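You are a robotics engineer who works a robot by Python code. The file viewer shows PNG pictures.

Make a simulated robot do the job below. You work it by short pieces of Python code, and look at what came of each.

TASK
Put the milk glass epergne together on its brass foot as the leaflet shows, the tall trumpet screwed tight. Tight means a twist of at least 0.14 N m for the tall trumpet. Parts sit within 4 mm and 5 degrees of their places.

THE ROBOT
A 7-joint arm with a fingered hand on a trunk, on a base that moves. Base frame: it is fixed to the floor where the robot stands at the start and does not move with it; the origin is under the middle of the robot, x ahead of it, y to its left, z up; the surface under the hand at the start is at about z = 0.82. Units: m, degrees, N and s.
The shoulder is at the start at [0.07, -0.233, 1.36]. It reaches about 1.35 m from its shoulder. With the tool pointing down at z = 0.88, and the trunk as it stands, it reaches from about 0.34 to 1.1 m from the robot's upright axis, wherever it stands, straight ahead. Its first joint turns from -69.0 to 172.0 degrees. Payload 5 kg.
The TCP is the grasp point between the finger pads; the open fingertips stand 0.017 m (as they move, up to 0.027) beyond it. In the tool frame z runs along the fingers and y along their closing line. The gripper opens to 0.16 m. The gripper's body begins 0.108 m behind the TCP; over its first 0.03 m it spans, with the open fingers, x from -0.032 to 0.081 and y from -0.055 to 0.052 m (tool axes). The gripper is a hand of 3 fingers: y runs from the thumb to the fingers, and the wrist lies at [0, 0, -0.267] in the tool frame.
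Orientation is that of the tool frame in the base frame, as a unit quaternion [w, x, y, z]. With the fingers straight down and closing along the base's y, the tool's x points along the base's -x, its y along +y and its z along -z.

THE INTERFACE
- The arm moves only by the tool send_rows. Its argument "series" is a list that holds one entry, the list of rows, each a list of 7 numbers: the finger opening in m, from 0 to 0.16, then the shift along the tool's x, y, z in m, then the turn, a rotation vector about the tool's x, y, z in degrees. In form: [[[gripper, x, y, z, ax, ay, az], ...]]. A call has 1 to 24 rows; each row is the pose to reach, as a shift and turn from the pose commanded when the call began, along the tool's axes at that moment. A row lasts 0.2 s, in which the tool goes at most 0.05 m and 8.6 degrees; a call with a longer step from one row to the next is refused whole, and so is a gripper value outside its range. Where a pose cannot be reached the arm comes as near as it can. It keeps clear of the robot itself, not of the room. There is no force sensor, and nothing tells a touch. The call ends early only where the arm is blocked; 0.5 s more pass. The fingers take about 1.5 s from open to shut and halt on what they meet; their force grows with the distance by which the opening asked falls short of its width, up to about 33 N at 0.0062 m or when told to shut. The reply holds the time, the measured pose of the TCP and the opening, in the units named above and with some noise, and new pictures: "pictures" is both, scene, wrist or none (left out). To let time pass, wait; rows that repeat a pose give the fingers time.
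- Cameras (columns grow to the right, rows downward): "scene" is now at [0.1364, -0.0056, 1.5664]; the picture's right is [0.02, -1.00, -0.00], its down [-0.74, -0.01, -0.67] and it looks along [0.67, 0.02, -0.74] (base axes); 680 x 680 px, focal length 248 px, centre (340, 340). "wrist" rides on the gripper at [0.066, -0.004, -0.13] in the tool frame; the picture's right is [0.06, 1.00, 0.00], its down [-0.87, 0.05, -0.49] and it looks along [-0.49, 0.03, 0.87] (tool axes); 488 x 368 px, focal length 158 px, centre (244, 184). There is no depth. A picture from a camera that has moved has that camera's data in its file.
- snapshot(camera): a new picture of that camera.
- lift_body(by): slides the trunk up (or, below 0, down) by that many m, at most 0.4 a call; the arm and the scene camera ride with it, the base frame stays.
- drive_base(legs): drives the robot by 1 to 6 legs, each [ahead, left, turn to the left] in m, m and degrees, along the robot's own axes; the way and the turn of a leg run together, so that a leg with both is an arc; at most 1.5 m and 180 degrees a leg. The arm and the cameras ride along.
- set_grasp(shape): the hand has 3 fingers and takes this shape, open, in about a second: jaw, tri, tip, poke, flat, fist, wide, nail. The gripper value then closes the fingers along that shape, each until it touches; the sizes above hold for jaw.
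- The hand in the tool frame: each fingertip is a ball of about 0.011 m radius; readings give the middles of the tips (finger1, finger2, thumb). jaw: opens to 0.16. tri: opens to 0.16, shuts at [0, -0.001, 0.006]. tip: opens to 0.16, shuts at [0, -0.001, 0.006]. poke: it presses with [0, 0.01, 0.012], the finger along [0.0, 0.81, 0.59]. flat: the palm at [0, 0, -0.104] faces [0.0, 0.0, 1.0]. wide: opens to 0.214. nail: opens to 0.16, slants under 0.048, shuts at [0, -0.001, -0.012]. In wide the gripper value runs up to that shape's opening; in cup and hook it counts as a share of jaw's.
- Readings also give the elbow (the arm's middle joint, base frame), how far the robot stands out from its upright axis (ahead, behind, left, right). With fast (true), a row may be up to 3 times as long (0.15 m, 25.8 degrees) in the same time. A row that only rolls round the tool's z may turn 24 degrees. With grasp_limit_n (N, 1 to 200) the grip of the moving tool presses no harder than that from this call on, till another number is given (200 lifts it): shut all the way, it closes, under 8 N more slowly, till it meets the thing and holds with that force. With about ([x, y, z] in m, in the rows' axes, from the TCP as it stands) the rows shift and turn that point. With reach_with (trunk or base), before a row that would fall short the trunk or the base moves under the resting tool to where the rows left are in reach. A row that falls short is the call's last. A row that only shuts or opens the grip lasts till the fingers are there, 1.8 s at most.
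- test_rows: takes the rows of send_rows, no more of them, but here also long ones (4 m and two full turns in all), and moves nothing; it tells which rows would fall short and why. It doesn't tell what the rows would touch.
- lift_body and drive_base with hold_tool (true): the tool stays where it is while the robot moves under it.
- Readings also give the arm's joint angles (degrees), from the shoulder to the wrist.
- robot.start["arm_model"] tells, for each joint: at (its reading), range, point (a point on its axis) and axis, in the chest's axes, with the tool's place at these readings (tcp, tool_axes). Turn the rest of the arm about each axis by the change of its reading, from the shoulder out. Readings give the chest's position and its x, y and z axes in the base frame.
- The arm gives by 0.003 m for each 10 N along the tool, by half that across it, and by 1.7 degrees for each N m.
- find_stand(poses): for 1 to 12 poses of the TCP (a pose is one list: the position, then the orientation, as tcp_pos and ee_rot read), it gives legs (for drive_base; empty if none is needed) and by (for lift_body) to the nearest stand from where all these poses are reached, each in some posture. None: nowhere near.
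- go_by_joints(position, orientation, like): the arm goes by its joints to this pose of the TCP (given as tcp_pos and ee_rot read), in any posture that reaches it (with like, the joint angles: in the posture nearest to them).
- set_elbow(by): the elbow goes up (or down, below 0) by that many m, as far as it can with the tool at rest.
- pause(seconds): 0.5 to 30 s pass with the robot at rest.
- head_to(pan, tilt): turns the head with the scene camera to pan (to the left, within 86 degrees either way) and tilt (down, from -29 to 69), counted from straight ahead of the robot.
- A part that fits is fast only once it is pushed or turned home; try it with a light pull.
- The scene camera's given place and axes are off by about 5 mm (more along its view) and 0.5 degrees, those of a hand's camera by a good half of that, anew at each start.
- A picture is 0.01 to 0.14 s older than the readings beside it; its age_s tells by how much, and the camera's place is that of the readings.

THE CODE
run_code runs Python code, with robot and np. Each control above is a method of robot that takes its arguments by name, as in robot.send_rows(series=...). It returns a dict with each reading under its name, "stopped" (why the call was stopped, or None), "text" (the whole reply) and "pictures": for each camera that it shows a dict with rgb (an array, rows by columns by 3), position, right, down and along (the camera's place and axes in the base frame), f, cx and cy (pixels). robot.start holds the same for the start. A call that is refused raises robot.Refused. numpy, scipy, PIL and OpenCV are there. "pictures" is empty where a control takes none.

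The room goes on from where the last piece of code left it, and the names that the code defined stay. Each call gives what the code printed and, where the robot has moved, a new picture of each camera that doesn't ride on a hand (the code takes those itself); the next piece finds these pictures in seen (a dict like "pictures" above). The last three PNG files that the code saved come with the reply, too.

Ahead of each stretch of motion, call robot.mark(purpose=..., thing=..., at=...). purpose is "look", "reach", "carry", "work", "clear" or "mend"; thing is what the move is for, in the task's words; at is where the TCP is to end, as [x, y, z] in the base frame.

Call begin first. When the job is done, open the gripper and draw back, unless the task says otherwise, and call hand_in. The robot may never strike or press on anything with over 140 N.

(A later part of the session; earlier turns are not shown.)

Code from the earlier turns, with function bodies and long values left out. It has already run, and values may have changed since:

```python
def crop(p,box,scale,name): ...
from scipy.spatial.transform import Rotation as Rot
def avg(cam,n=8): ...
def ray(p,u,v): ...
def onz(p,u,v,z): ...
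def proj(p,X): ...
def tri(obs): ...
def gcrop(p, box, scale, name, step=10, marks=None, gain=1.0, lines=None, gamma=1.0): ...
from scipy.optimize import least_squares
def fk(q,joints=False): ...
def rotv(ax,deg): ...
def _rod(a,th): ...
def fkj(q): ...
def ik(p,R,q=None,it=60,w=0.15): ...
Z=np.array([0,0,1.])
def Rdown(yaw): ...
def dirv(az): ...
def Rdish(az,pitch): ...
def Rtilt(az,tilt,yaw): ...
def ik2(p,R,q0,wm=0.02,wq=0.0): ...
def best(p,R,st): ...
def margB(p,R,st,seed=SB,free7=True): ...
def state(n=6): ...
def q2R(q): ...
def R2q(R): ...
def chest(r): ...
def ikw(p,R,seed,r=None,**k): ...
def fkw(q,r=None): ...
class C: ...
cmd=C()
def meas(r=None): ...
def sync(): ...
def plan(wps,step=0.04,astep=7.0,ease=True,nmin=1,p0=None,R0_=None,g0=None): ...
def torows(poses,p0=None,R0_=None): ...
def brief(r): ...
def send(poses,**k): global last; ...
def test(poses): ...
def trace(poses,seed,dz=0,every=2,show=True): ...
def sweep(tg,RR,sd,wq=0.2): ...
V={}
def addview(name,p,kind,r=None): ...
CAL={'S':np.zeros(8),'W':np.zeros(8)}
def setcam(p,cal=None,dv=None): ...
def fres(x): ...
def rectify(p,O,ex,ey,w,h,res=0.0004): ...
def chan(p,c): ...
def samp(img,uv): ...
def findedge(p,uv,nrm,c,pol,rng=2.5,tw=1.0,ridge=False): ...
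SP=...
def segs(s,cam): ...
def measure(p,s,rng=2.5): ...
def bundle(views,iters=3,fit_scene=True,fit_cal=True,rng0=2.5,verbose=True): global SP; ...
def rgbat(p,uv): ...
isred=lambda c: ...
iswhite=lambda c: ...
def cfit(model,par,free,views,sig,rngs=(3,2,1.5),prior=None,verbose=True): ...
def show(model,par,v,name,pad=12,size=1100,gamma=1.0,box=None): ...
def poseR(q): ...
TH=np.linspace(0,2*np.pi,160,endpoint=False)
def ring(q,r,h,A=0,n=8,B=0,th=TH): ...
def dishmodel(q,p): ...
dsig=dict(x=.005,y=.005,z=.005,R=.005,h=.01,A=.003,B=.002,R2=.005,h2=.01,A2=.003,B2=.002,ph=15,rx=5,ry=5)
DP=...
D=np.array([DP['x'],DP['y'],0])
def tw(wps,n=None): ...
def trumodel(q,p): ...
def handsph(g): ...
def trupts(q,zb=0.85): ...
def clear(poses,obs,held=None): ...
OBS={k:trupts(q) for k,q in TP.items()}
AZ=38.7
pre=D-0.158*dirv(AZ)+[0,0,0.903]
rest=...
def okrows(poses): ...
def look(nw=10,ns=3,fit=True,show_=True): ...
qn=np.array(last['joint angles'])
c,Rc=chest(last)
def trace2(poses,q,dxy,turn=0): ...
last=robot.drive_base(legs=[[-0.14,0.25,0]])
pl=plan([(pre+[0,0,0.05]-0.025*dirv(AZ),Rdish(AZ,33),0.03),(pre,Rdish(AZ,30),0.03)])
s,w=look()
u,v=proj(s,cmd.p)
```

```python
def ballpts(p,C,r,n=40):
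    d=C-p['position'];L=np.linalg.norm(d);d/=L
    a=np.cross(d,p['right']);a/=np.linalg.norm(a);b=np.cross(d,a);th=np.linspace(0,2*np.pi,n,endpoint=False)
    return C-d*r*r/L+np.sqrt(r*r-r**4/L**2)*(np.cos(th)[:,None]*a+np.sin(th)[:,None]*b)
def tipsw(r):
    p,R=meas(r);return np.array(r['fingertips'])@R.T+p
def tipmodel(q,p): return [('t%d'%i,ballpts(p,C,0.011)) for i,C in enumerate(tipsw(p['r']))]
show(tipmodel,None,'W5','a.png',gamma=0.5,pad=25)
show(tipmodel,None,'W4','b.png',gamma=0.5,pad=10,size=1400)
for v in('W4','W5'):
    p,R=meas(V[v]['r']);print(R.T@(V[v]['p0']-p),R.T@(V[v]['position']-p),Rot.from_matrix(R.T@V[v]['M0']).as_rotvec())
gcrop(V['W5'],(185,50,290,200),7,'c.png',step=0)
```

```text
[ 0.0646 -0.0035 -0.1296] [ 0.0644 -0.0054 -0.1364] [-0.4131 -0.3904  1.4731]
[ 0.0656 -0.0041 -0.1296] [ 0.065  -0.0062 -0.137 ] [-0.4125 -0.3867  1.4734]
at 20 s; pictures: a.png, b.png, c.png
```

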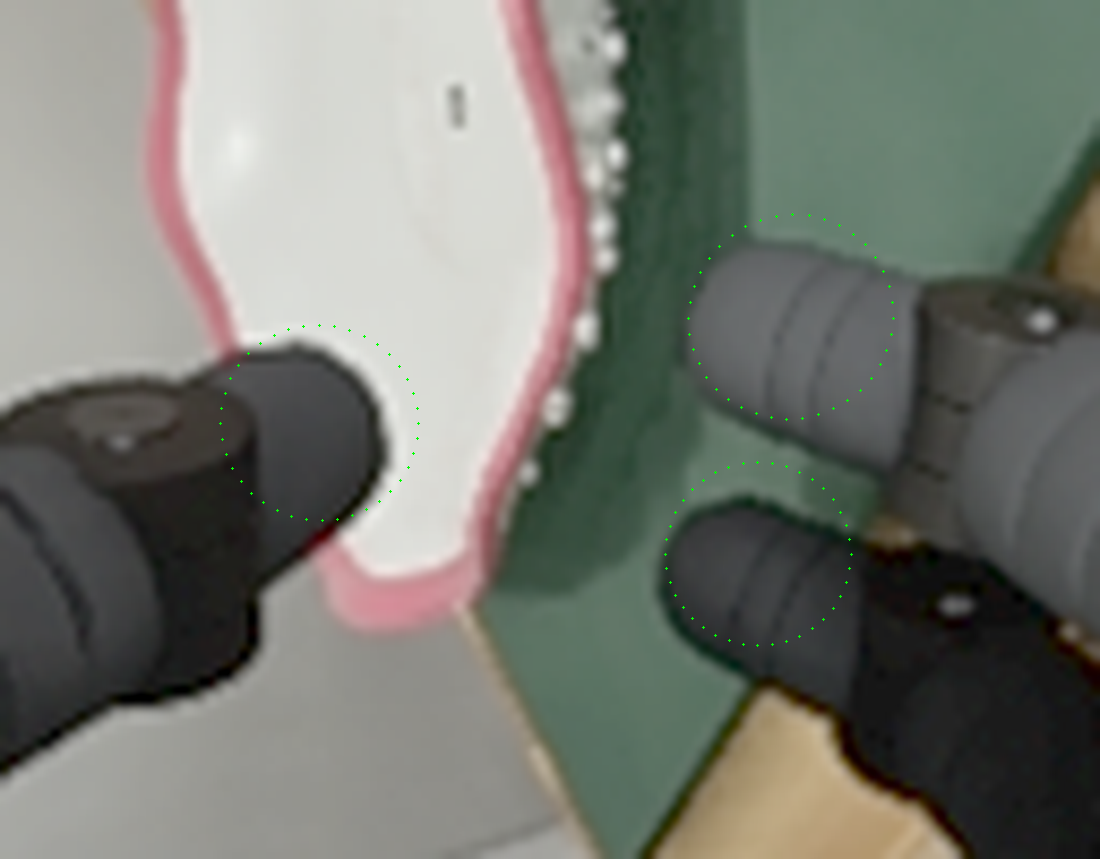

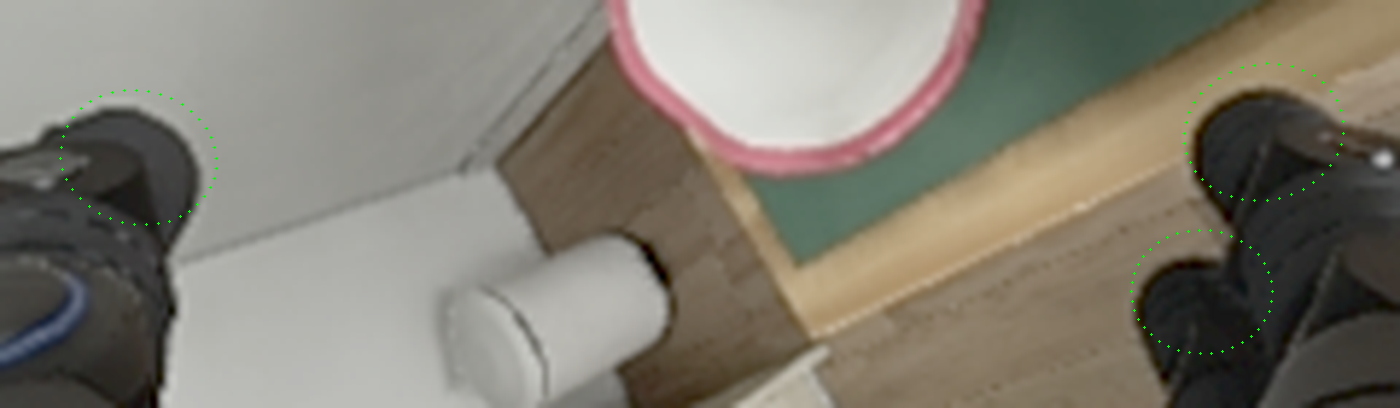

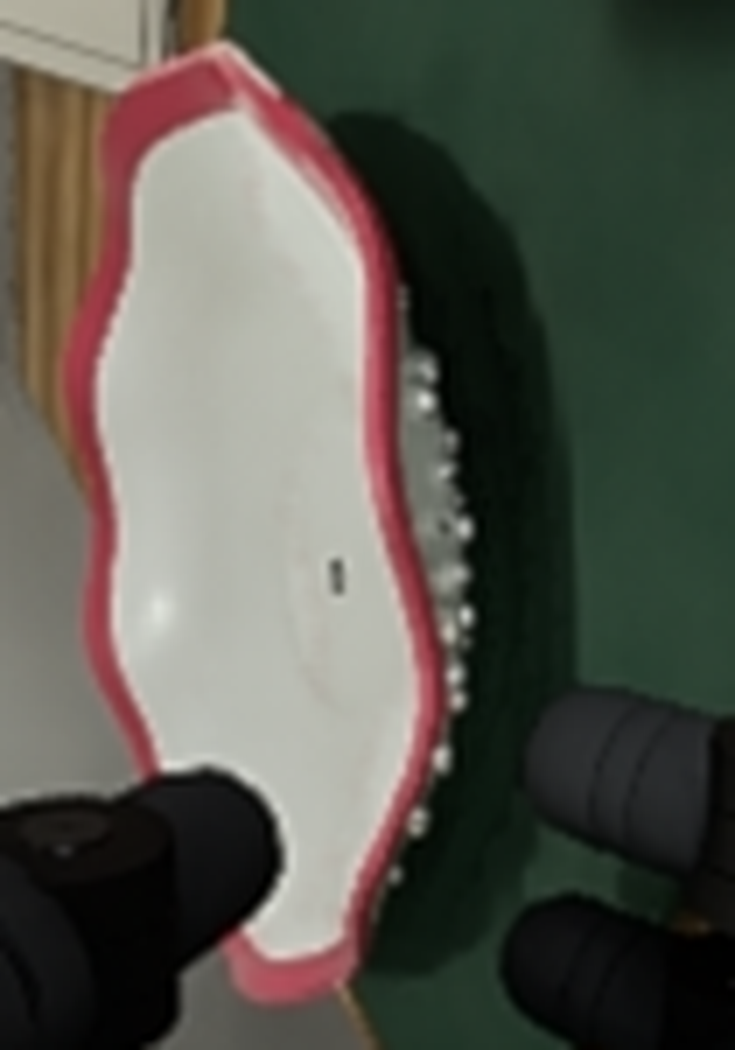

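```python
V['W0']['r']=robot.start
for n_,t_ in (('W1',([0.7538,-0.5144,1.1456],[-0.002,0.001,1.0,0.002])),('W2',([0.752,-0.5141,1.3058],[-0.001,0.001,1.0,0.001])),('W3',([0.6794,-0.1005,1.1208],[-0.331,0.908,-0.243,0.089]))):
    V[n_]['r']=dict(tcp_pos=t_[0],ee_rot=t_[1],fingertips=[[0.0158,0.0905,0.0061],[-0.0141,0.0903,0.0057],[0.0005,-0.0922,0.0053]])
def mount():
    global MP,MR
    ps=[];rs=[]
    for v,p in V.items():
        if p['kind']=='W' and p['r']:
            t,R=meas(p['r']);ps.append(R.T@(p['p0']-t));rs.append(R.T@p['M0'])
    MP=np.mean(ps,0);MR=Rot.from_matrix(np.array(rs)).mean().as_matrix();print('mount',MP,np.std(ps,0))
mount()
def toolpose(p):
    R=p['M0']@MR.T;return p['p0']-R@MP,R
def tipsw2(p):
    t,R=toolpose(p);return np.array(p['r']['fingertips'])@R.T+t
# measure the tip outlines (distal arcs only)
TIPM={}
def tipmeas(v,which=(0,1,2),span=70):
    p=V[v];t,R=toolpose(p);out=[]
    for i in which:
        C=tipsw2(p)[i];X=ballpts(p,C,0.0098,48);uv=proj(p,X);c=proj(p,C);nr=(uv-c)/np.linalg.norm(uv-c,axis=1)[:,None]
        dd=proj(p,C+R@np.array([0,-np.sign(p['r']['fingertips'][i][1])*0.7,0.7])*0.005)-c;dd/=np.linalg.norm(dd)
        p['ch_log']=60*np.log(chan(p,'gray')+20)
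        off,st,_=findedge(p,uv,nr,'gray',1,3.5,0.7)
        g=(nr@dd>np.cos(np.radians(span)))&(st>8)
        out.append((i,(uv+off[:,None]*nr)[g]))
    TIPM[v]=out
for v in('W0','W3','W4','W5'): tipmeas(v)
def tipres(v,rad):
    p=V[v];o=[]
    for i,e in TIPM[v]:
        C=tipsw2(p)[i];d=C-p['position'];L=np.linalg.norm(d)
        if len(e)==0: continue
        rs=np.array([ray(p,*x) for x in e]);ang=np.arccos(np.clip(rs@d/L,-1,1))
        o.append((ang-np.arcsin(rad[int(i==2)]/L))*p['f'])
    return np.concatenate(o)
def ft(x):
    o=[]
    for v in TIPM:
        setcam(V[v],np.r_[CAL['W'][:3],x[:3],0,0],np.zeros(6));o.append(tipres(v,x[3:5]))
    return np.concatenate(o)
r=least_squares(ft,np.r_[CAL['W'][3:6],0.0098,0.0098],loss='soft_l1',f_scale=0.3,x_scale=0.001);print(r.x*1000,r.fun.std(),len(r.fun))
ft(r.x)
def tipmodel(q,p): return [('t%d'%i,ballpts(p,C,q[int(i==2)])) for i,C in enumerate(tipsw2(p))]
show(tipmodel,r.x[3:],'W5','a.png',gamma=0.5,pad=25)
show(tipmodel,r.x[3:],'W4','b.png',gamma=0.5,pad=10,size=1400)
TIPR=r.x[3:]
```

```text
mount [ 0.0668 -0.0041 -0.1296] [0.0017 0.0007 0.0004]
[-0.005   1.713  -2.2208  9.9552 11.3378] 0.3435915263313779 210
at 20 s; pictures: a.png, b.png
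```

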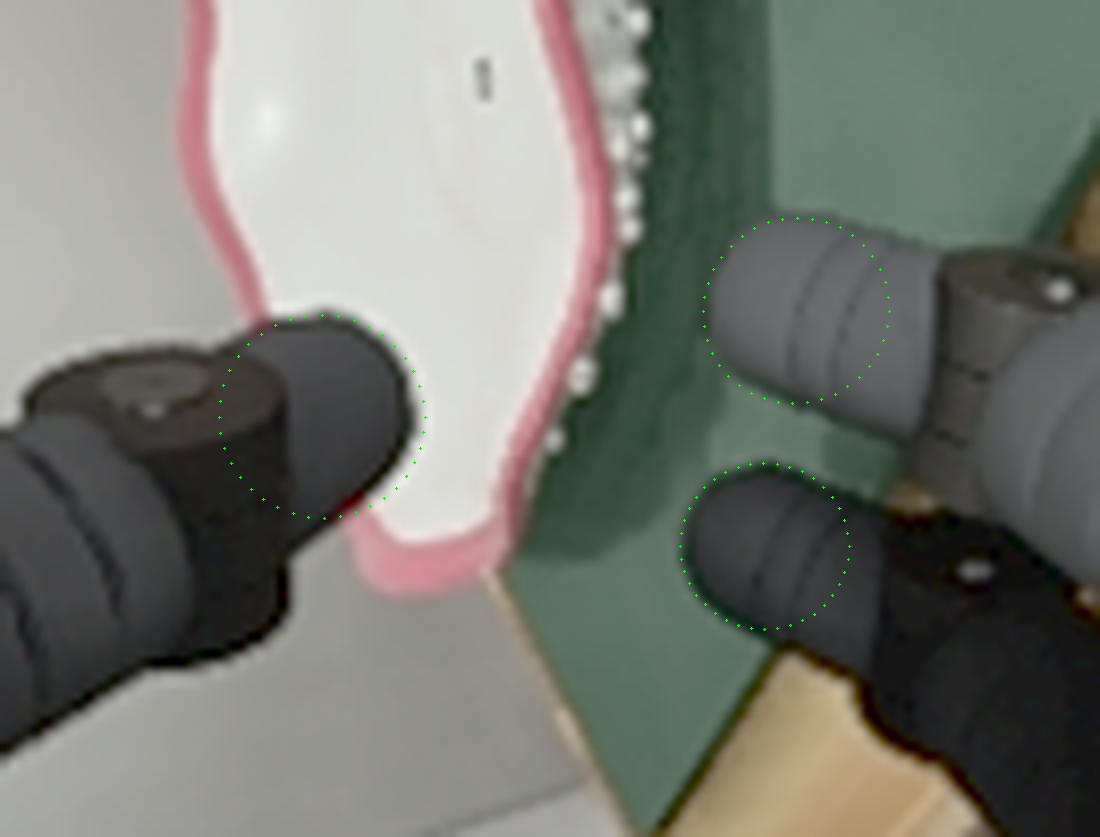

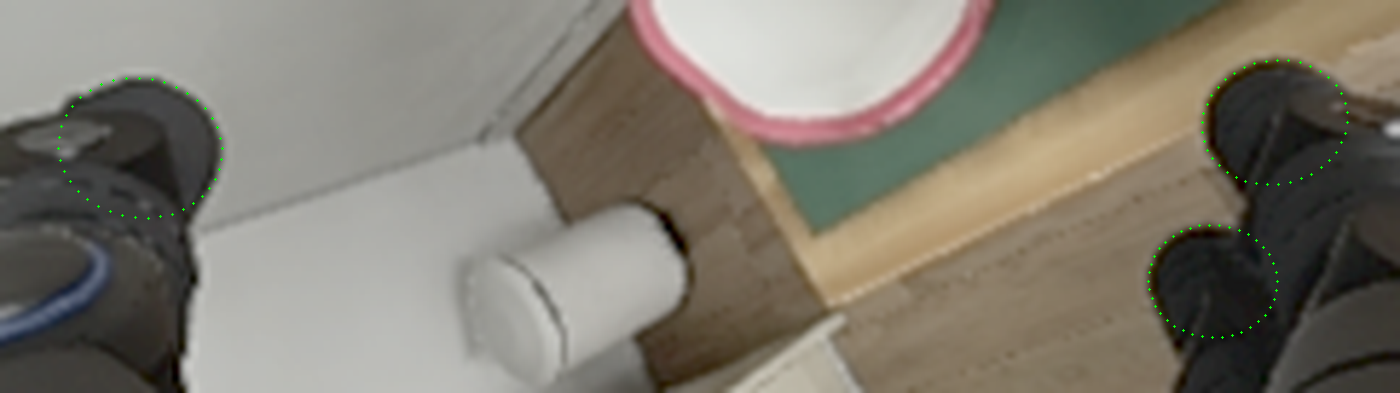

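```python
CAMT=MP+MR@r.x[:3];print('true cam in tool',CAMT)
MP=np.array([0.066,-0.004,-0.13])
WPRI=MR.T@(CAMT-MP);print(WPRI)
SP.setdefault('eS',0.0);SP.setdefault('eW',0.0);SP.setdefault('ezf',0.0);SK=list(SP)
def bundle(views,iters=2,fit_scene=True,fit_cal=True,rng0=2.5,verbose=True,wsig=0.0005,vsig=(0.0008,0.0003),vv_=None):
    global SP
    for it in range(iters):
        for v in views: setcam(V[v])
        ms={v:measure(V[v],SP,rng0 if it==0 else 1.5) for v in views}
        s0=np.array([SP[k] for k in SK]);sc=np.array([1.0 if 'psi' in k or 'tilt' in k or k in('eS','eW') else 0.01 for k in SK])
        csc=np.array([.009]*3+[.006]*3+[0.001,1e-6]);wsc=np.array([.005]*3+[wsig]*3+[0.001,1e-6]);vs=np.array([vsig[0]]*3+[vsig[1]]*3)
        w0=np.r_[0,0,0,WPRI,0,0]
        x0=np.r_[np.zeros(len(SK)),CAL['S']/csc,(CAL['W']-w0)/wsc,np.concatenate([V[v]['dv']/vs for v in views])]
        free=np.ones(len(x0),bool);free[:len(SK)]=fit_scene;free[len(SK):len(SK)+16]=fit_cal
        def f(xf,ret=False):
            x=x0.copy();x[free]=xf
            s=dict(zip(SK,s0+sc*x[:len(SK)]));k=len(SK);cs={'S':x[k:k+8]*csc,'W':w0+x[k+8:k+16]*wsc};k+=16;o=[];det={}
            for i,v in enumerate(views):
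                p=V[v];setcam(p,cs[p['kind']],x[k+6*i:k+6*i+6]*vs)
                for nm,P0,P1,inw,c_,pol,ridge,*_ in segs(s,p['p0']):
                    if nm in ms[v]:
                        ts,e,nr,sig=ms[v][nm];d=((proj(p,P0+ts[:,None]*(P1-P0))-e)*nr).sum(1)
                        if nm[0] in 'ml': d=d+pol*s['e'+p['kind']]
                        if nm[0]=='t': sig=sig*(2 if p['kind']=='W' else 1)
                        det[v,nm]=d;d2=d/sig;d2=np.sign(d2)*np.sqrt(np.log1p(d2**2))
                        o.append(d2*min(1,np.sqrt(12/len(d))))
            pr=[s['mpsi']/0.02,s['lpsi']/2,s['ez']/0.002,(s['mt']-0.004)/0.003,(s['lw']-0.42)/0.005,(s['lh']-0.30)/0.005,s['eS']/0.3,s['eW']/0.3]
            if ret: return s,cs,x[k:].reshape(-1,6)*vs,det
            return np.r_[np.concatenate(o),x[len(SK):],pr,x[:len(SK)]*0.05]
        r=least_squares(f,x0[free],max_nfev=12)
        SP,cs,dv,det=f(r.x,True);CAL.update(cs)
        for v,d in zip(views,dv): V[v]['dv']=d
    for p in V.values(): setcam(p)
    if verbose:
        if fit_scene: print({k:round(float(v),4) for k,v in SP.items()},'cost',r.cost)
        if fit_cal:
            for k in 'SW': print(k,np.degrees(CAL[k][:3]),CAL[k][3:7]*1000)
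        for v in (vv_ or views): print(v,np.round(np.degrees(V[v]['dv'][:3]),2),np.round(V[v]['dv'][3:]*1000,1),' '.join('%s:%d %.2f/%.2f'%(nm,len(d),np.median(d),d.std()) for (vv,nm),d in det.items() if vv==v))
bundle(list(V),iters=3,vv_=['S1','S5']+[v for v in V if v[0]=='W'])
for v,p in V.items():
    if p['kind']=='W':
        t,R=toolpose(p);t2,R2=meas(p['r']);print(v,'reading - camera-derived',np.round((t2-t)*1000,1),np.round(np.degrees(Rot.from_matrix(R2@R.T).as_rotvec()),2))
```

```text
true cam in tool [ 0.0664 -0.004  -0.1324]
[-0.      0.0009 -0.0023]
{'psi': 16.0697, 'zt': 0.823, 'af': 0.5016, 'ab': 1.0802, 'br': -0.8808, 'bl': 0.2568, 'ma0': 0.5424, 'ma1': 0.8115, 'mb0': -0.2372, 'mb1': 0.2314, 'mt': 0.0066, 'mpsi': -0.0022, 'la': 0.8662, 'lb': -0.145, 'lz': 0.8266, 'lpsi': 0.056, 'ltilt': 29.9116, 'lw': 0.42, 'lh': 0.3, 'gy0': 0.0311, 'gy1': 0.1614, 'gx1': 0.1085, 'gx2': 0.2085, 'gx3': 0.3086, 'gx4': 0.4096, 'gx5': 0.2592, 'ez': -0.0022, 'eS': 0.2151, 'eW': 0.1828, 'ezf': -0.0} cost 88.91812547592156
S [-0.1647  0.1518 -0.0569] [0.3082 3.7288 6.8888 0.0323]
W [ 0.0212 -0.2264  0.1077] [-0.0979  1.7231 -2.5065 -0.0644]
S1 [-0.01  0.   -0.  ] [-0.   0.  -0.1] mf:57 -0.00/0.08 mb:20 0.01/0.07 mr:22 -0.01/0.08 ml:11 0.01/0.07 tb:41 -0.02/0.04 tr:23 -0.09/0.10 tl:44 -0.06/0.06 lb:19 0.05/0.07 lr:8 -0.06/0.11 gy0:21 0.04/0.26 gy1:8 0.06/0.11 gx1:19 0.02/0.06 gx3:4 -0.24/0.06 gx4:5 0.01/0.12 gx5:7 -0.02/0.07
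S5 [0.01 0.01 0.  ] [ 0.  -0.   0.1] mf:31 -0.00/0.08 mb:14 0.01/0.09 mr:12 -0.02/0.03 ml:12 0.05/0.16 tb:33 0.02/0.06 tr:28 -0.01/0.08 tl:36 0.06/0.07 lb:16 0.02/0.11 lr:7 0.06/0.10 gy0:14 -0.01/0.25 gy1:8 0.05/0.22 gx1:13 0.11/0.13 gx3:3 -0.01/0.10 gx5:6 -0.07/0.15
W0 [-0.06  0.    0.06] [0.1 0.3 0.1] mf:46 0.05/0.06 mb:7 0.01/0.08 mr:9 0.03/0.11 tb:37 -0.01/0.05 tr:23 -0.03/0.16 tl:13 0.00/0.07 lb:7 0.09/0.06 gy0:3 0.07/0.19 gy1:10 -0.18/0.32 gx1:18 -0.00/0.14 gx4:10 -0.02/0.03
W1 [ 0.02 -0.    0.04] [-0.   0.1 -0.1] mf:14 0.01/0.11 mb:20 -0.02/0.16 mr:35 0.06/0.11 tb:33 0.05/0.05 tr:35 -0.04/0.16 lb:30 -0.06/0.06 gy0:14 -0.06/0.18 gy1:5 0.10/0.08 gx1:4 0.01/0.02 gx2:4 0.04/0.06 gx3:7 0.07/0.02 gx5:13 0.03/0.01
W2 [ 0.02  0.01 -0.06] [-0.2 -0.1 -0.1] mf:33 -0.10/0.09 mb:14 -0.04/0.15 mr:26 -0.08/0.07 tb:36 -0.06/0.33 tr:37 0.22/0.15 lb:18 -0.01/0.08 gy0:17 -0.13/0.24 gy1:15 -0.10/0.35 gx1:23 -0.08/0.08 gx2:3 -0.06/0.66 gx5:9 0.00/0.10
W3 [-0.03 -0.01  0.  ] [-0.1 -0.   0.3] mf:25 -0.01/0.12 mb:13 -0.10/0.05 mr:33 0.07/0.17 tf:67 0.04/0.15 tl:21 0.01/0.39 lb:40 -0.02/0.08 gy0:18 0.08/0.15 gy1:18 0.10/0.14 gx1:28 -0.03/0.08 gx2:5 -0.04/0.04 gx5:15 0.02/0.03
W4 [ 0.06  0.01 -0.01] [ 0.  -0.4  0. ] mf:20 0.13/0.14 mb:18 0.04/0.05 ml:5 0.13/0.09 tf:21 -0.01/0.06 tb:10 0.01/0.04 tl:35 0.03/0.20 lb:10 -0.00/0.07
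W5 [-0.01 -0.02 -0.03] [ 0.1  0.4 -0.3] mf:62 -0.06/0.09 mb:17 -0.03/0.10 tb:12 -0.09/0.11 tl:14 -0.17/0.42 lb:16 -0.06/0.12 gy1:7 -0.40/0.06
W0 reading - camera-derived [2.9 1.  0.2] [-0.1   0.   -0.05]
W1 reading - camera-derived [2.8 0.2 1.2] [ 0.05  0.07 -0.1 ]
W2 reading - camera-derived [ 1.3 -0.7 -0. ] [ 0.06 -0.02  0.03]
W3 reading - camera-derived [ 0.4 -0.3  0.1] [ 0.09 -0.07  0.11]
W4 reading - camera-derived [ 1.4 -0.8  0.4] [-0.13 -0.02 -0.03]
W5 reading - camera-derived [-0.2 -0.4  0.2] [0.03 0.03 0.07]
at 20 s; pictures: none, as the robot has not moved
```

```python
def tube(p,X,Xin,rho):
    t=np.roll(X,-1,0)-np.roll(X,1,0);vw=X-p['position'];n=np.cross(t,vw);n/=np.linalg.norm(n,axis=1)[:,None]
    n*=-np.sign((n*(Xin-X)).sum(1))[:,None]
    return X+rho*n,X-rho*n
def notdark(p,e,nr): return (rgbat(p,e+3*nr).max(1)>45)&(rgbat(p,e-3*nr).max(1)>45)
def rimmodel(q,p,n,th,slope):
    Rm=poseR(q);C=np.array([q['x'],q['y'],q['z']])+Rm[:,2]*q['h']
    Xc=ring(q,q['R'],q['h'],q['A'],n,q['B'],th);Xo,Xi2=tube(p,Xc,C,q['rho'])
    Xi=ring(q,q['R2'],q['h2'],q['A2'],n,q['B2'],th)
    rad=ring(q,1,0,th=th)-ring(q,0,0,th=th)
    d=Xc-Xi;tt=np.roll(Xi,-1,0)-np.roll(Xi,1,0);nrm=np.cross(d,tt);nrm/=np.linalg.norm(nrm,axis=1)[:,None];nrm*=np.sign(nrm@Rm[:,2])[:,None]
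    nrm=Rm[:,2]*np.cos(slope)-rad*np.sin(slope)
    vw=p['position']-Xi;vw/=np.linalg.norm(vw,axis=1)[:,None];cv=(nrm*vw).sum(1)
    fo=lambda p,e,nr:isred(rgbat(p,e+1.2*nr))&~isred(rgbat(p,e-2.5*nr))
    fi=lambda p,e,nr:isred(rgbat(p,e-1.2*nr))&iswhite(rgbat(p,e+2.2*nr))
    o=[('in',Xi,Xi+(C-Rm[:,2]*0.05-Xi)*0.05,'gray',1,20,lambda p,e,nr:fi(p,e,nr)&(cv>0.2)),
       ('in2',Xi2,Xi2+(Xi2-Xc),'gray',1,20,lambda p,e,nr:fi(p,e,nr)&(cv<-0.12))]
    if p['kind']=='S': o.append(('out',Xo,Xc,'RG',1,12,fo))
    else: o.append(('out',Xo,Xc,'gray',0,16,lambda p,e,nr:fo(p,e,nr)&(np.abs(rgbat(p,e-2.5*nr).mean(1)-rgbat(p,e+1.2*nr).mean(1))>30)))
    return o
def dishmodel(q,p): return rimmodel(q,p,8,TH,np.radians(38))
dsig['rho']=0.001
q=dict(DP);q.update(z=0.8296,R=0.105,rho=0.002)
DP=cfit(dishmodel,q,['x','y','R','h','A','rho','R2','h2','A2','ph'],['S0','S1','S2','S4','S5','W0','W3','W4','W5'],dsig,rngs=(2.5,1.5,1.5))
show(dishmodel,DP,'W5','a.png');show(dishmodel,DP,'W4','b.png')
def darkspot(p,u,v,r=4):
    g=chan(p,'gray');u0,v0=int(round(u)),int(round(v));a=g[v0-r:v0+r,u0-r:u0+r];w=np.clip(np.median(a)-a-8,0,None)
    yy,xx=np.mgrid[v0-r:v0+r,u0-r:u0+r]+0.5;return (w*xx).sum()/w.sum(),(w*yy).sum()/w.sum()
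ob=[(V[v],)+darkspot(V[v],*proj(V[v],[DP['x'],DP['y'],0.837])) for v in('S0','S1','S2','W3','W4','W5')];print(tri(ob))
gcrop(V['W4'],(250,112,280,140),30,'c.png',step=5)
```

```text
x=0.6199(0.0001) y=0.2947(0.0001) R=0.1043(0.0001) h=0.0437(0.0001) A=0.0033(0.0001) rho=0.0027(0.0001) R2=0.0960(0.0001) h2=0.0412(0.0001) A2=0.0027(0.0001) ph=16.0983(0.2024) cost 187.4
  S0/in:155 0.01/0.13 S0/out:159 0.07/0.22 S1/in:158 -0.01/0.13 S1/out:157 -0.06/0.19 S2/in:160 -0.01/0.10 S2/out:160 0.05/0.18 S4/in:160 0.01/0.13 S4/out:160 0.20/0.19 S5/in:157 0.00/0.11 S5/out:159 0.17/0.18 W0/in:33 0.06/0.14 W0/out:20 -0.61/0.25 W3/in:95 0.23/0.21 W3/out:34 0.39/0.41 W4/in:158 0.09/0.19 W4/out:122 -0.09/0.37 W5/in:85 -0.16/0.21 W5/in2:13 0.16/0.41 W5/out:52 -0.17/0.50
(array([0.6193, 0.2941, 0.8382]), [array([ 0.1, -0.2]), array([-0.1,  0. ]), array([-0.2,  0.1]), array([ 0.2, -0.1]), array([ 0.2, -0.2]), array([-0.4,  0.4])])
at 20 s; pictures: a.png, b.png, c.png
```

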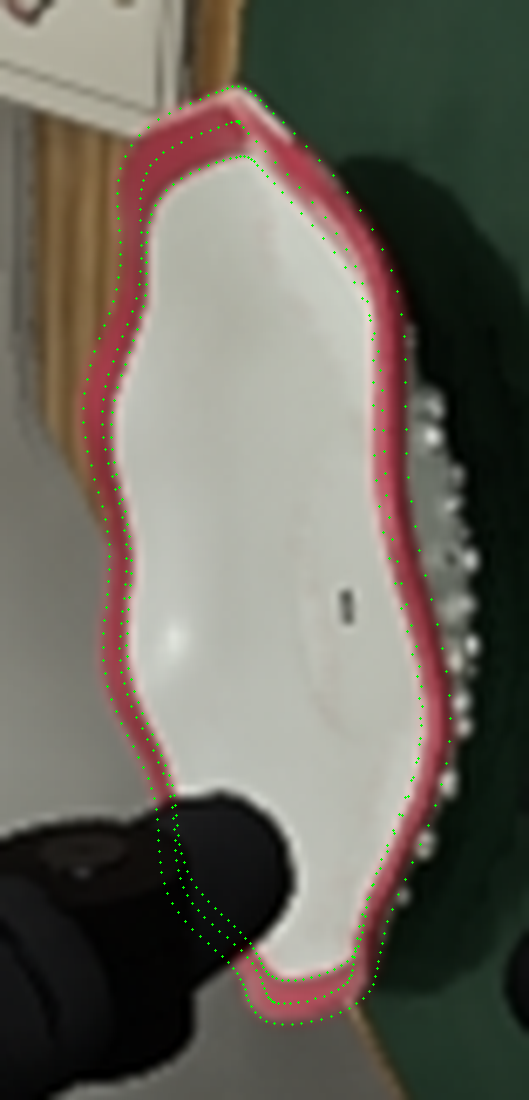

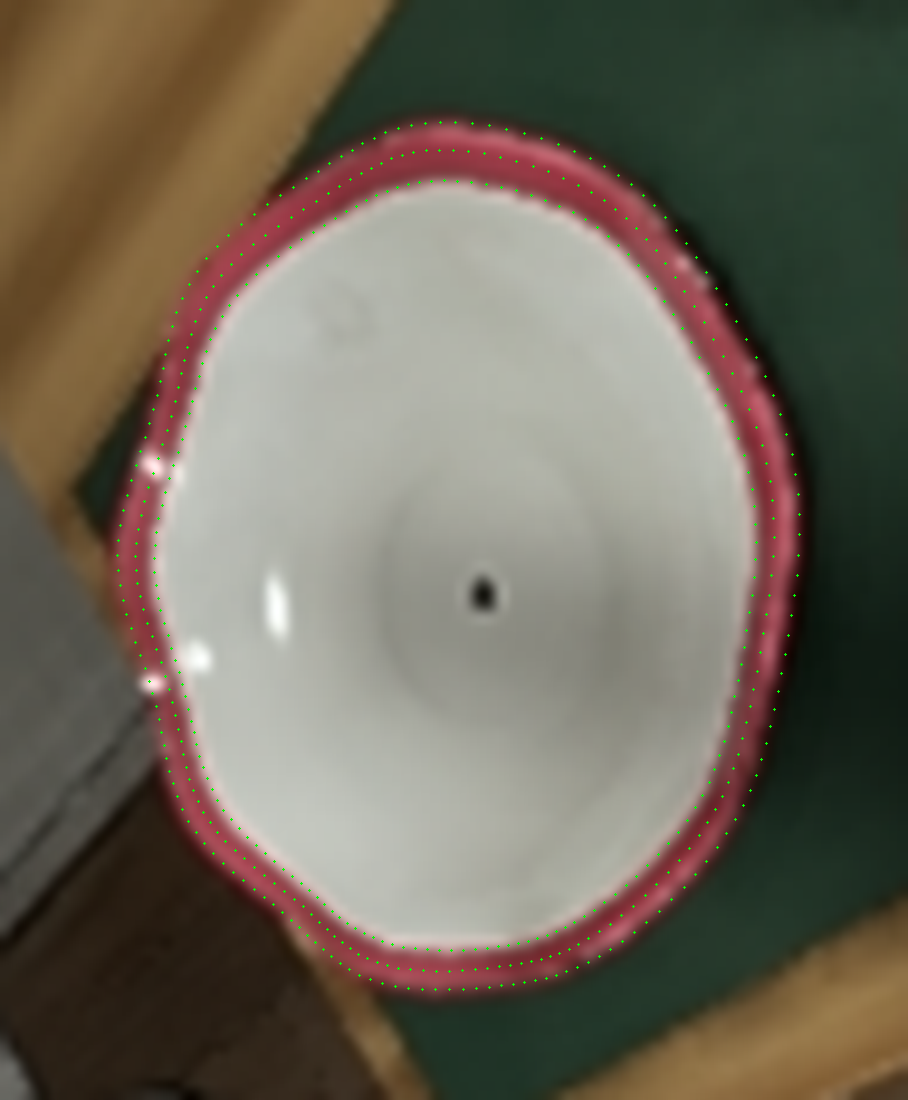

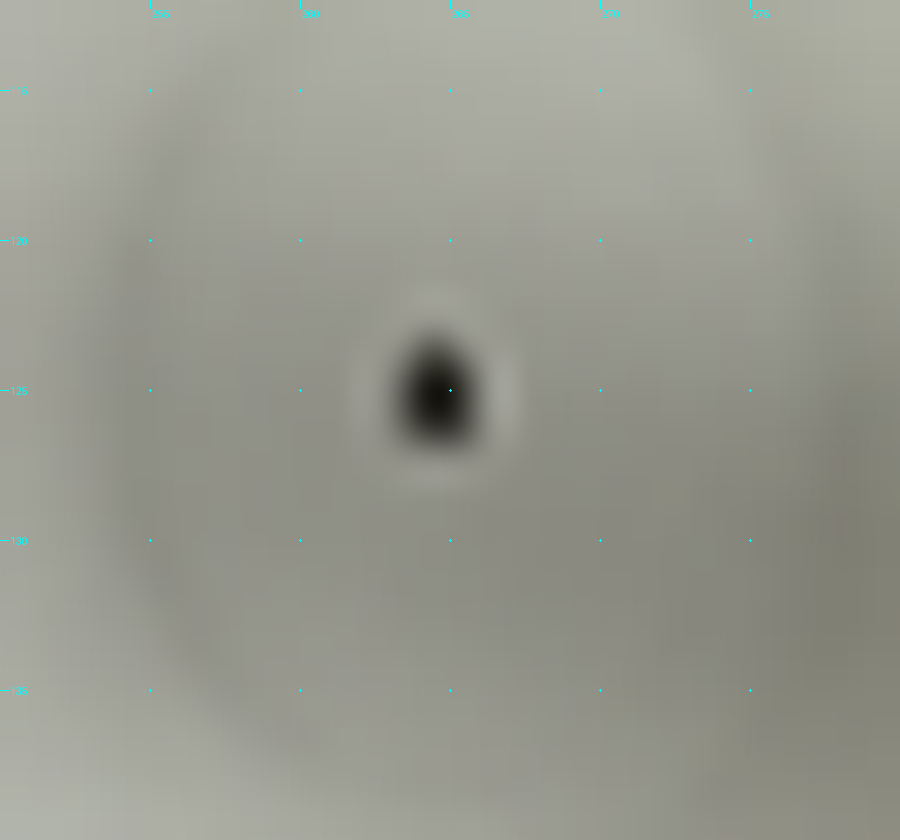

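```python
def ontool(v,u,w,x):
    p=V[v];t,R=toolpose(p);o=R.T@(p['position']-t);d=R.T@ray(p,u,w);return o+d*(x-o[0])/d[0]
for nm,v,u,w,x in [('f DIP','W5',300,156.8,0.026),('f PIP','W5',345,177,0.028),('t IP','W5',195,169,0.013),('t MP','W5',137,187,0.015),
                   ('open f DIP','W4',361,164,0.026),('open f PIP','W4',381,187,0.028),('open t IP','W4',132,165,0.013),('open t MP','W4',120,190,0.015)]:
    print(nm,ontool(v,u,w,x))
gcrop(V['W5'],(90,130,430,310),4,'a.png',step=20,gamma=0.4)
p=V['W5']
for u,w in[(249.5,125),(249.8,135),(248.5,115)]:
    d=ray(p,u,w);s=np.linspace(0.15,0.32,9);X=p['position']+s[:,None]*d
    print([(round(float(np.hypot(x[0]-DP['x'],x[1]-DP['y'])),3),round(float(x[2]-0.8296),4)) for x in X])
gcrop(V['W5'],(225,85,265,185),11,'b.png',gamma=0.7)
```

```text
f DIP [ 0.026   0.0415 -0.0164]
f PIP [ 0.028   0.0556 -0.053 ]
t IP [ 0.013  -0.0392 -0.021 ]
t MP [ 0.015  -0.0636 -0.0542]
open f DIP [ 0.026   0.0855 -0.0224]
open f PIP [ 0.028   0.07   -0.0611]
open t IP [ 0.013  -0.0889 -0.0177]
open t MP [ 0.015  -0.0715 -0.0566]
[(0.15, 0.0639), (0.132, 0.0528), (0.114, 0.0416), (0.096, 0.0305), (0.079, 0.0193), (0.061, 0.0082), (0.043, -0.003), (0.026, -0.0141), (0.013, -0.0253)]
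[(0.15, 0.0639), (0.132, 0.0528), (0.114, 0.0416), (0.096, 0.0305), (0.078, 0.0194), (0.06, 0.0082), (0.042, -0.0029), (0.024, -0.0141), (0.008, -0.0252)]
[(0.151, 0.0646), (0.133, 0.0536), (0.116, 0.0425), (0.098, 0.0315), (0.081, 0.0205), (0.065, 0.0094), (0.049, -0.0016), (0.037, -0.0127), (0.03, -0.0237)]
at 20 s; pictures: a.png, b.png
```

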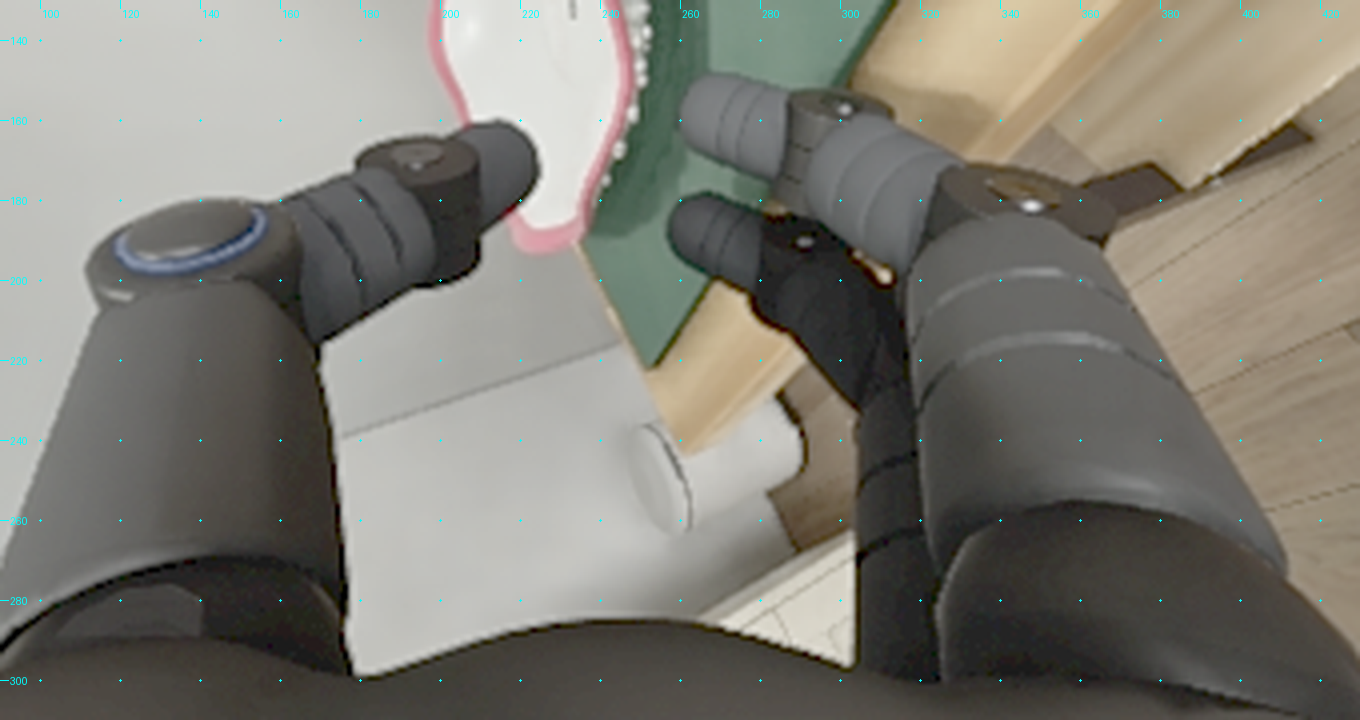

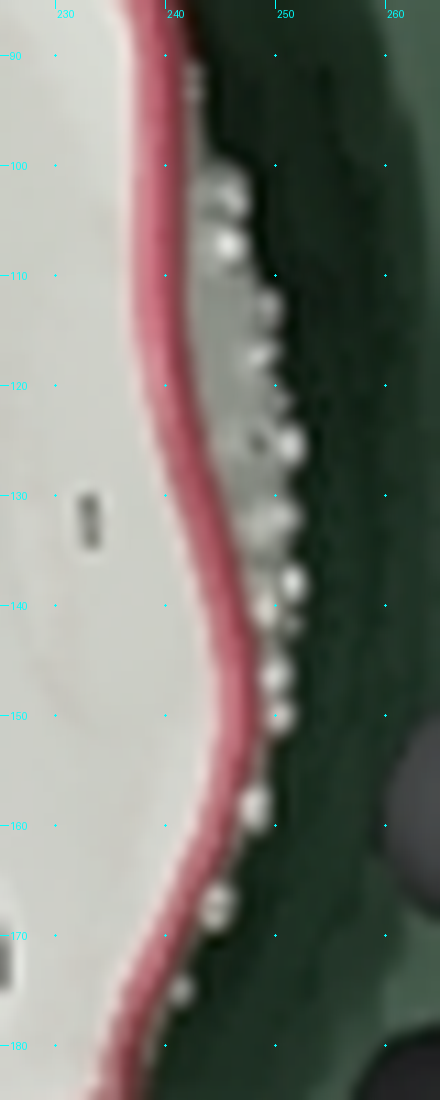

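```python
def syncv(w):
    cmd.p,cmd.R=toolpose(w)
syncv(V['W5']);print(cmd.p)
D=np.array([DP['x'],DP['y'],0]);ZM=0.8296
Rg=Rdish(AZ,30)
M=D-0.091*dirv(AZ)+[0,0,ZM+0.033]
G=M-Rg@[0,0.001,0.0055]
back=-dirv(AZ)*np.cos(np.radians(33))+Z*np.sin(np.radians(33))
pl=plan([(G+0.04*back,Rg,0.018)],step=0.02,ease=False)+plan([(G,Rg,0.018)],step=0.012,p0=G+0.04*back,R0_=Rg,g0=0.018)
print(len(pl),G,okrows(pl))
robot.mark(purpose='reach',thing='dish',at=[float(x) for x in G])
send(pl);print(last['fingertips'])
s,w=look();print(toolpose(w)[0]-G)
q=cfit(dishmodel,DP,['x','y','z','rx','ry'],[w['name']],dsig)
show(dishmodel,q,w['name'],'a.png',pad=50,gamma=0.6)
```

```text
[0.4957 0.1989 0.9023]
7 [0.5456 0.2352 0.8662] OK
t 21.4 stopped None tcp [0.5428 0.2352 0.8694] err mm [-2.8  0.   3.2] rot err [-0.05  0.47  0.09] w 0.0176 q [43.2, 28.0, -115.8, 115.1, 48.6, -47.5, -143.2] trunk [-0.912, 0.028]
[[0.0155, 0.0183, 0.0059], [-0.0152, 0.018, 0.0059], [0.0004, -0.0204, 0.0052]]
views 6
[-0.0031  0.001   0.0027]
Traceback (most recent call last):
  File "code37", line 15, in <module>
    q=cfit(dishmodel,DP,['x','y','z','rx','ry'],[w['name']],dsig)
  File "code23", line 20, in cfit
    x0=np.array([par[k] for k in free]);sc=np.array([sig[k] for k in free])
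                 ~~~^^^
KeyError: 'rx'
at 21 s; pictures: scene, w.png
```

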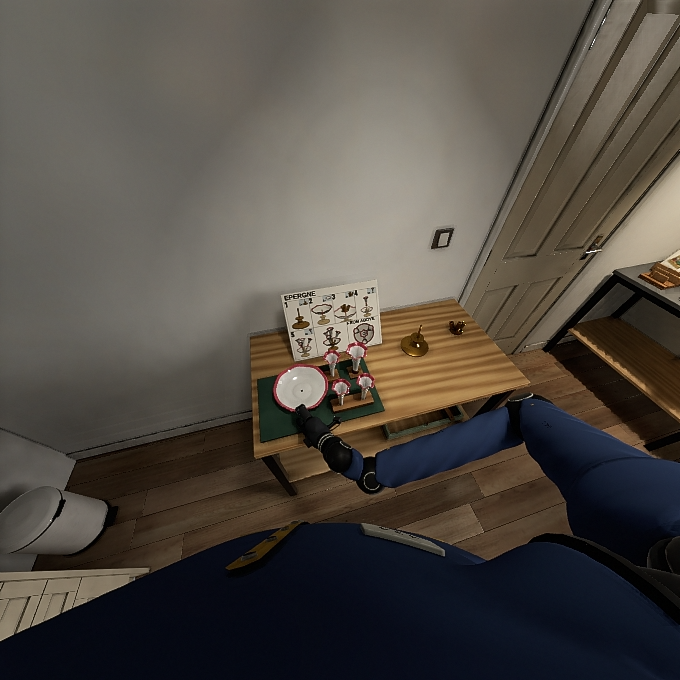

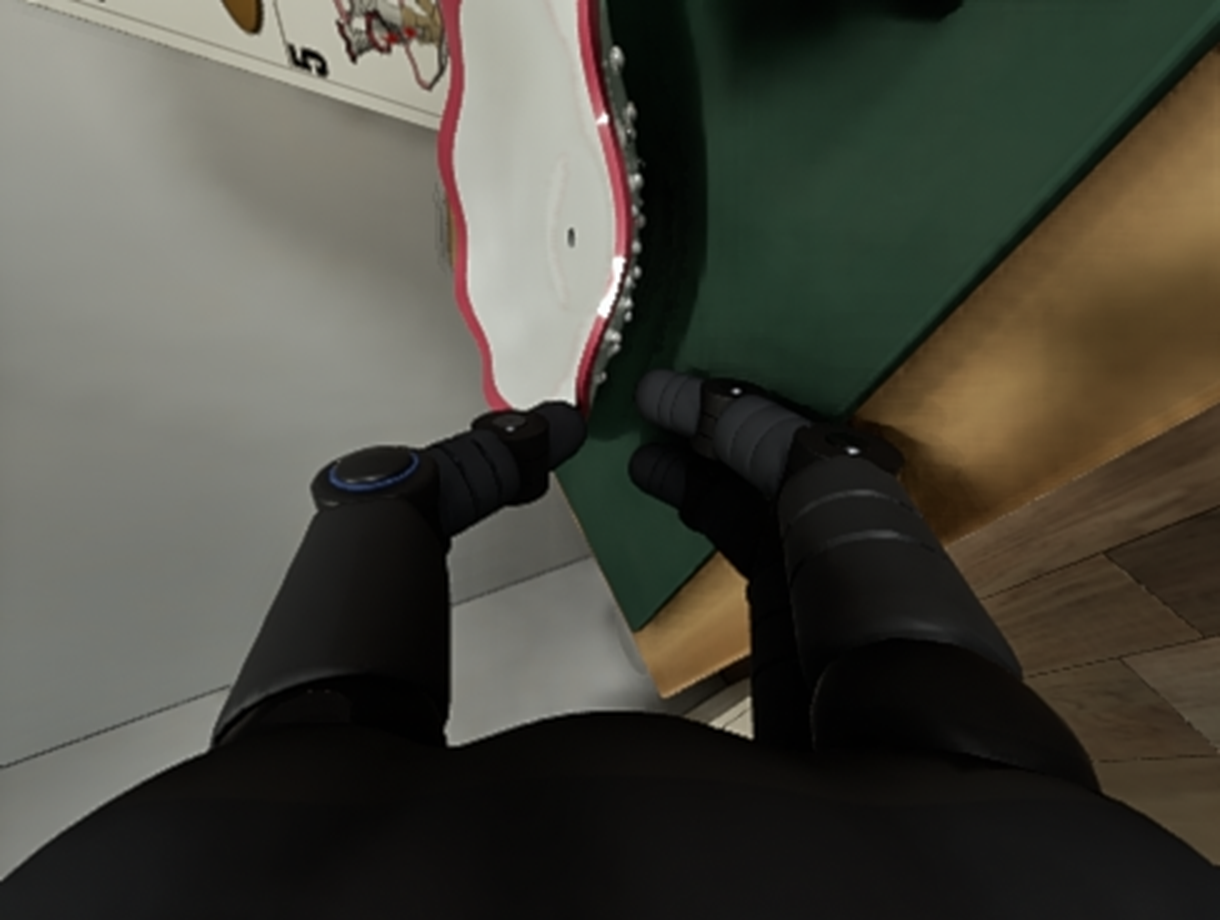

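```python
print(last['text'])
q=dict(DP,rx=0,ry=0);c_=onz(s,*darkspot(s,301.5,391.5),0.838);print(c_);q['x'],q['y']=c_[:2]
outs=[cfit(dishmodel,dict(q,ph=ph),['x','y','ph'],['S6','W6'],dsig,verbose=False) for ph in(0,11,22,33)]
DP2=cfit(dishmodel,min(outs,key=lambda o:o['_cost']),['x','y','z','rx','ry','ph'],['S6','W6'],dsig)
print('moved',DP2['x']-DP['x'],DP2['y']-DP['y'])
show(dishmodel,DP2,'W6','a.png',pad=50,gamma=0.6)
gcrop(s,(250,335,400,470),8,'b.png',step=0,gamma=0.7)
gcrop(w,(200,120,420,260),6,'c.png',step=0,gamma=0.4)
t,R=toolpose(w);print(tipsw2(w))
```

```text
t: 21.4
tcp_pos: [0.5428, 0.2352, 0.8694]
ee_rot: [-0.449, 0.782, -0.376, 0.213]
width: 0.0176
shape: jaw
fingertips: [[0.0155, 0.0183, 0.0059], [-0.0152, 0.018, 0.0059], [0.0004, -0.0204, 0.0052]]
joint angles: [43.2, 28.0, -115.8, 115.1, 48.6, -47.5, -143.2]
elbow: [0.4204, -0.3781, 1.1385]
joints allow a turn about the tool's z of: [360.0, -40.0]
trunk travel left (down, up): [-0.912, 0.028]
robot x, y, heading: [0.0126, 0.0859, 0.2]
stands out: [0.562, 0.28, 0.28, 0.561]
chest position: [0.0167, 0.0853, 1.5208]
chest axes: [[1.0, 0.001, -0.0027], [-0.001, 1.0, 0.0031], [0.0027, -0.0031, 1.0]]
head pan, tilt: [1.1, 47.9]
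[0.6606 0.2498 0.838 ]
x=0.6612(0.0003) y=0.2500(0.0002) z=0.8301(0.0001) rx=0.1890(0.0800) ry=0.0094(0.0679) ph=17.4422(0.2615) cost 25.0
  S6/in:149 0.00/0.16 S6/out:150 0.23/0.12 W6/in:65 -0.02/0.10 W6/in2:2 -0.08/0.04 W6/out:11 -0.17/0.39
moved 0.041296432655254955 -0.04475419393155641
[[0.549  0.2216 0.8501]
 [0.5299 0.2456 0.8505]
 [0.5543 0.2451 0.8839]]
at 21 s; pictures: a.png, b.png, c.png
```

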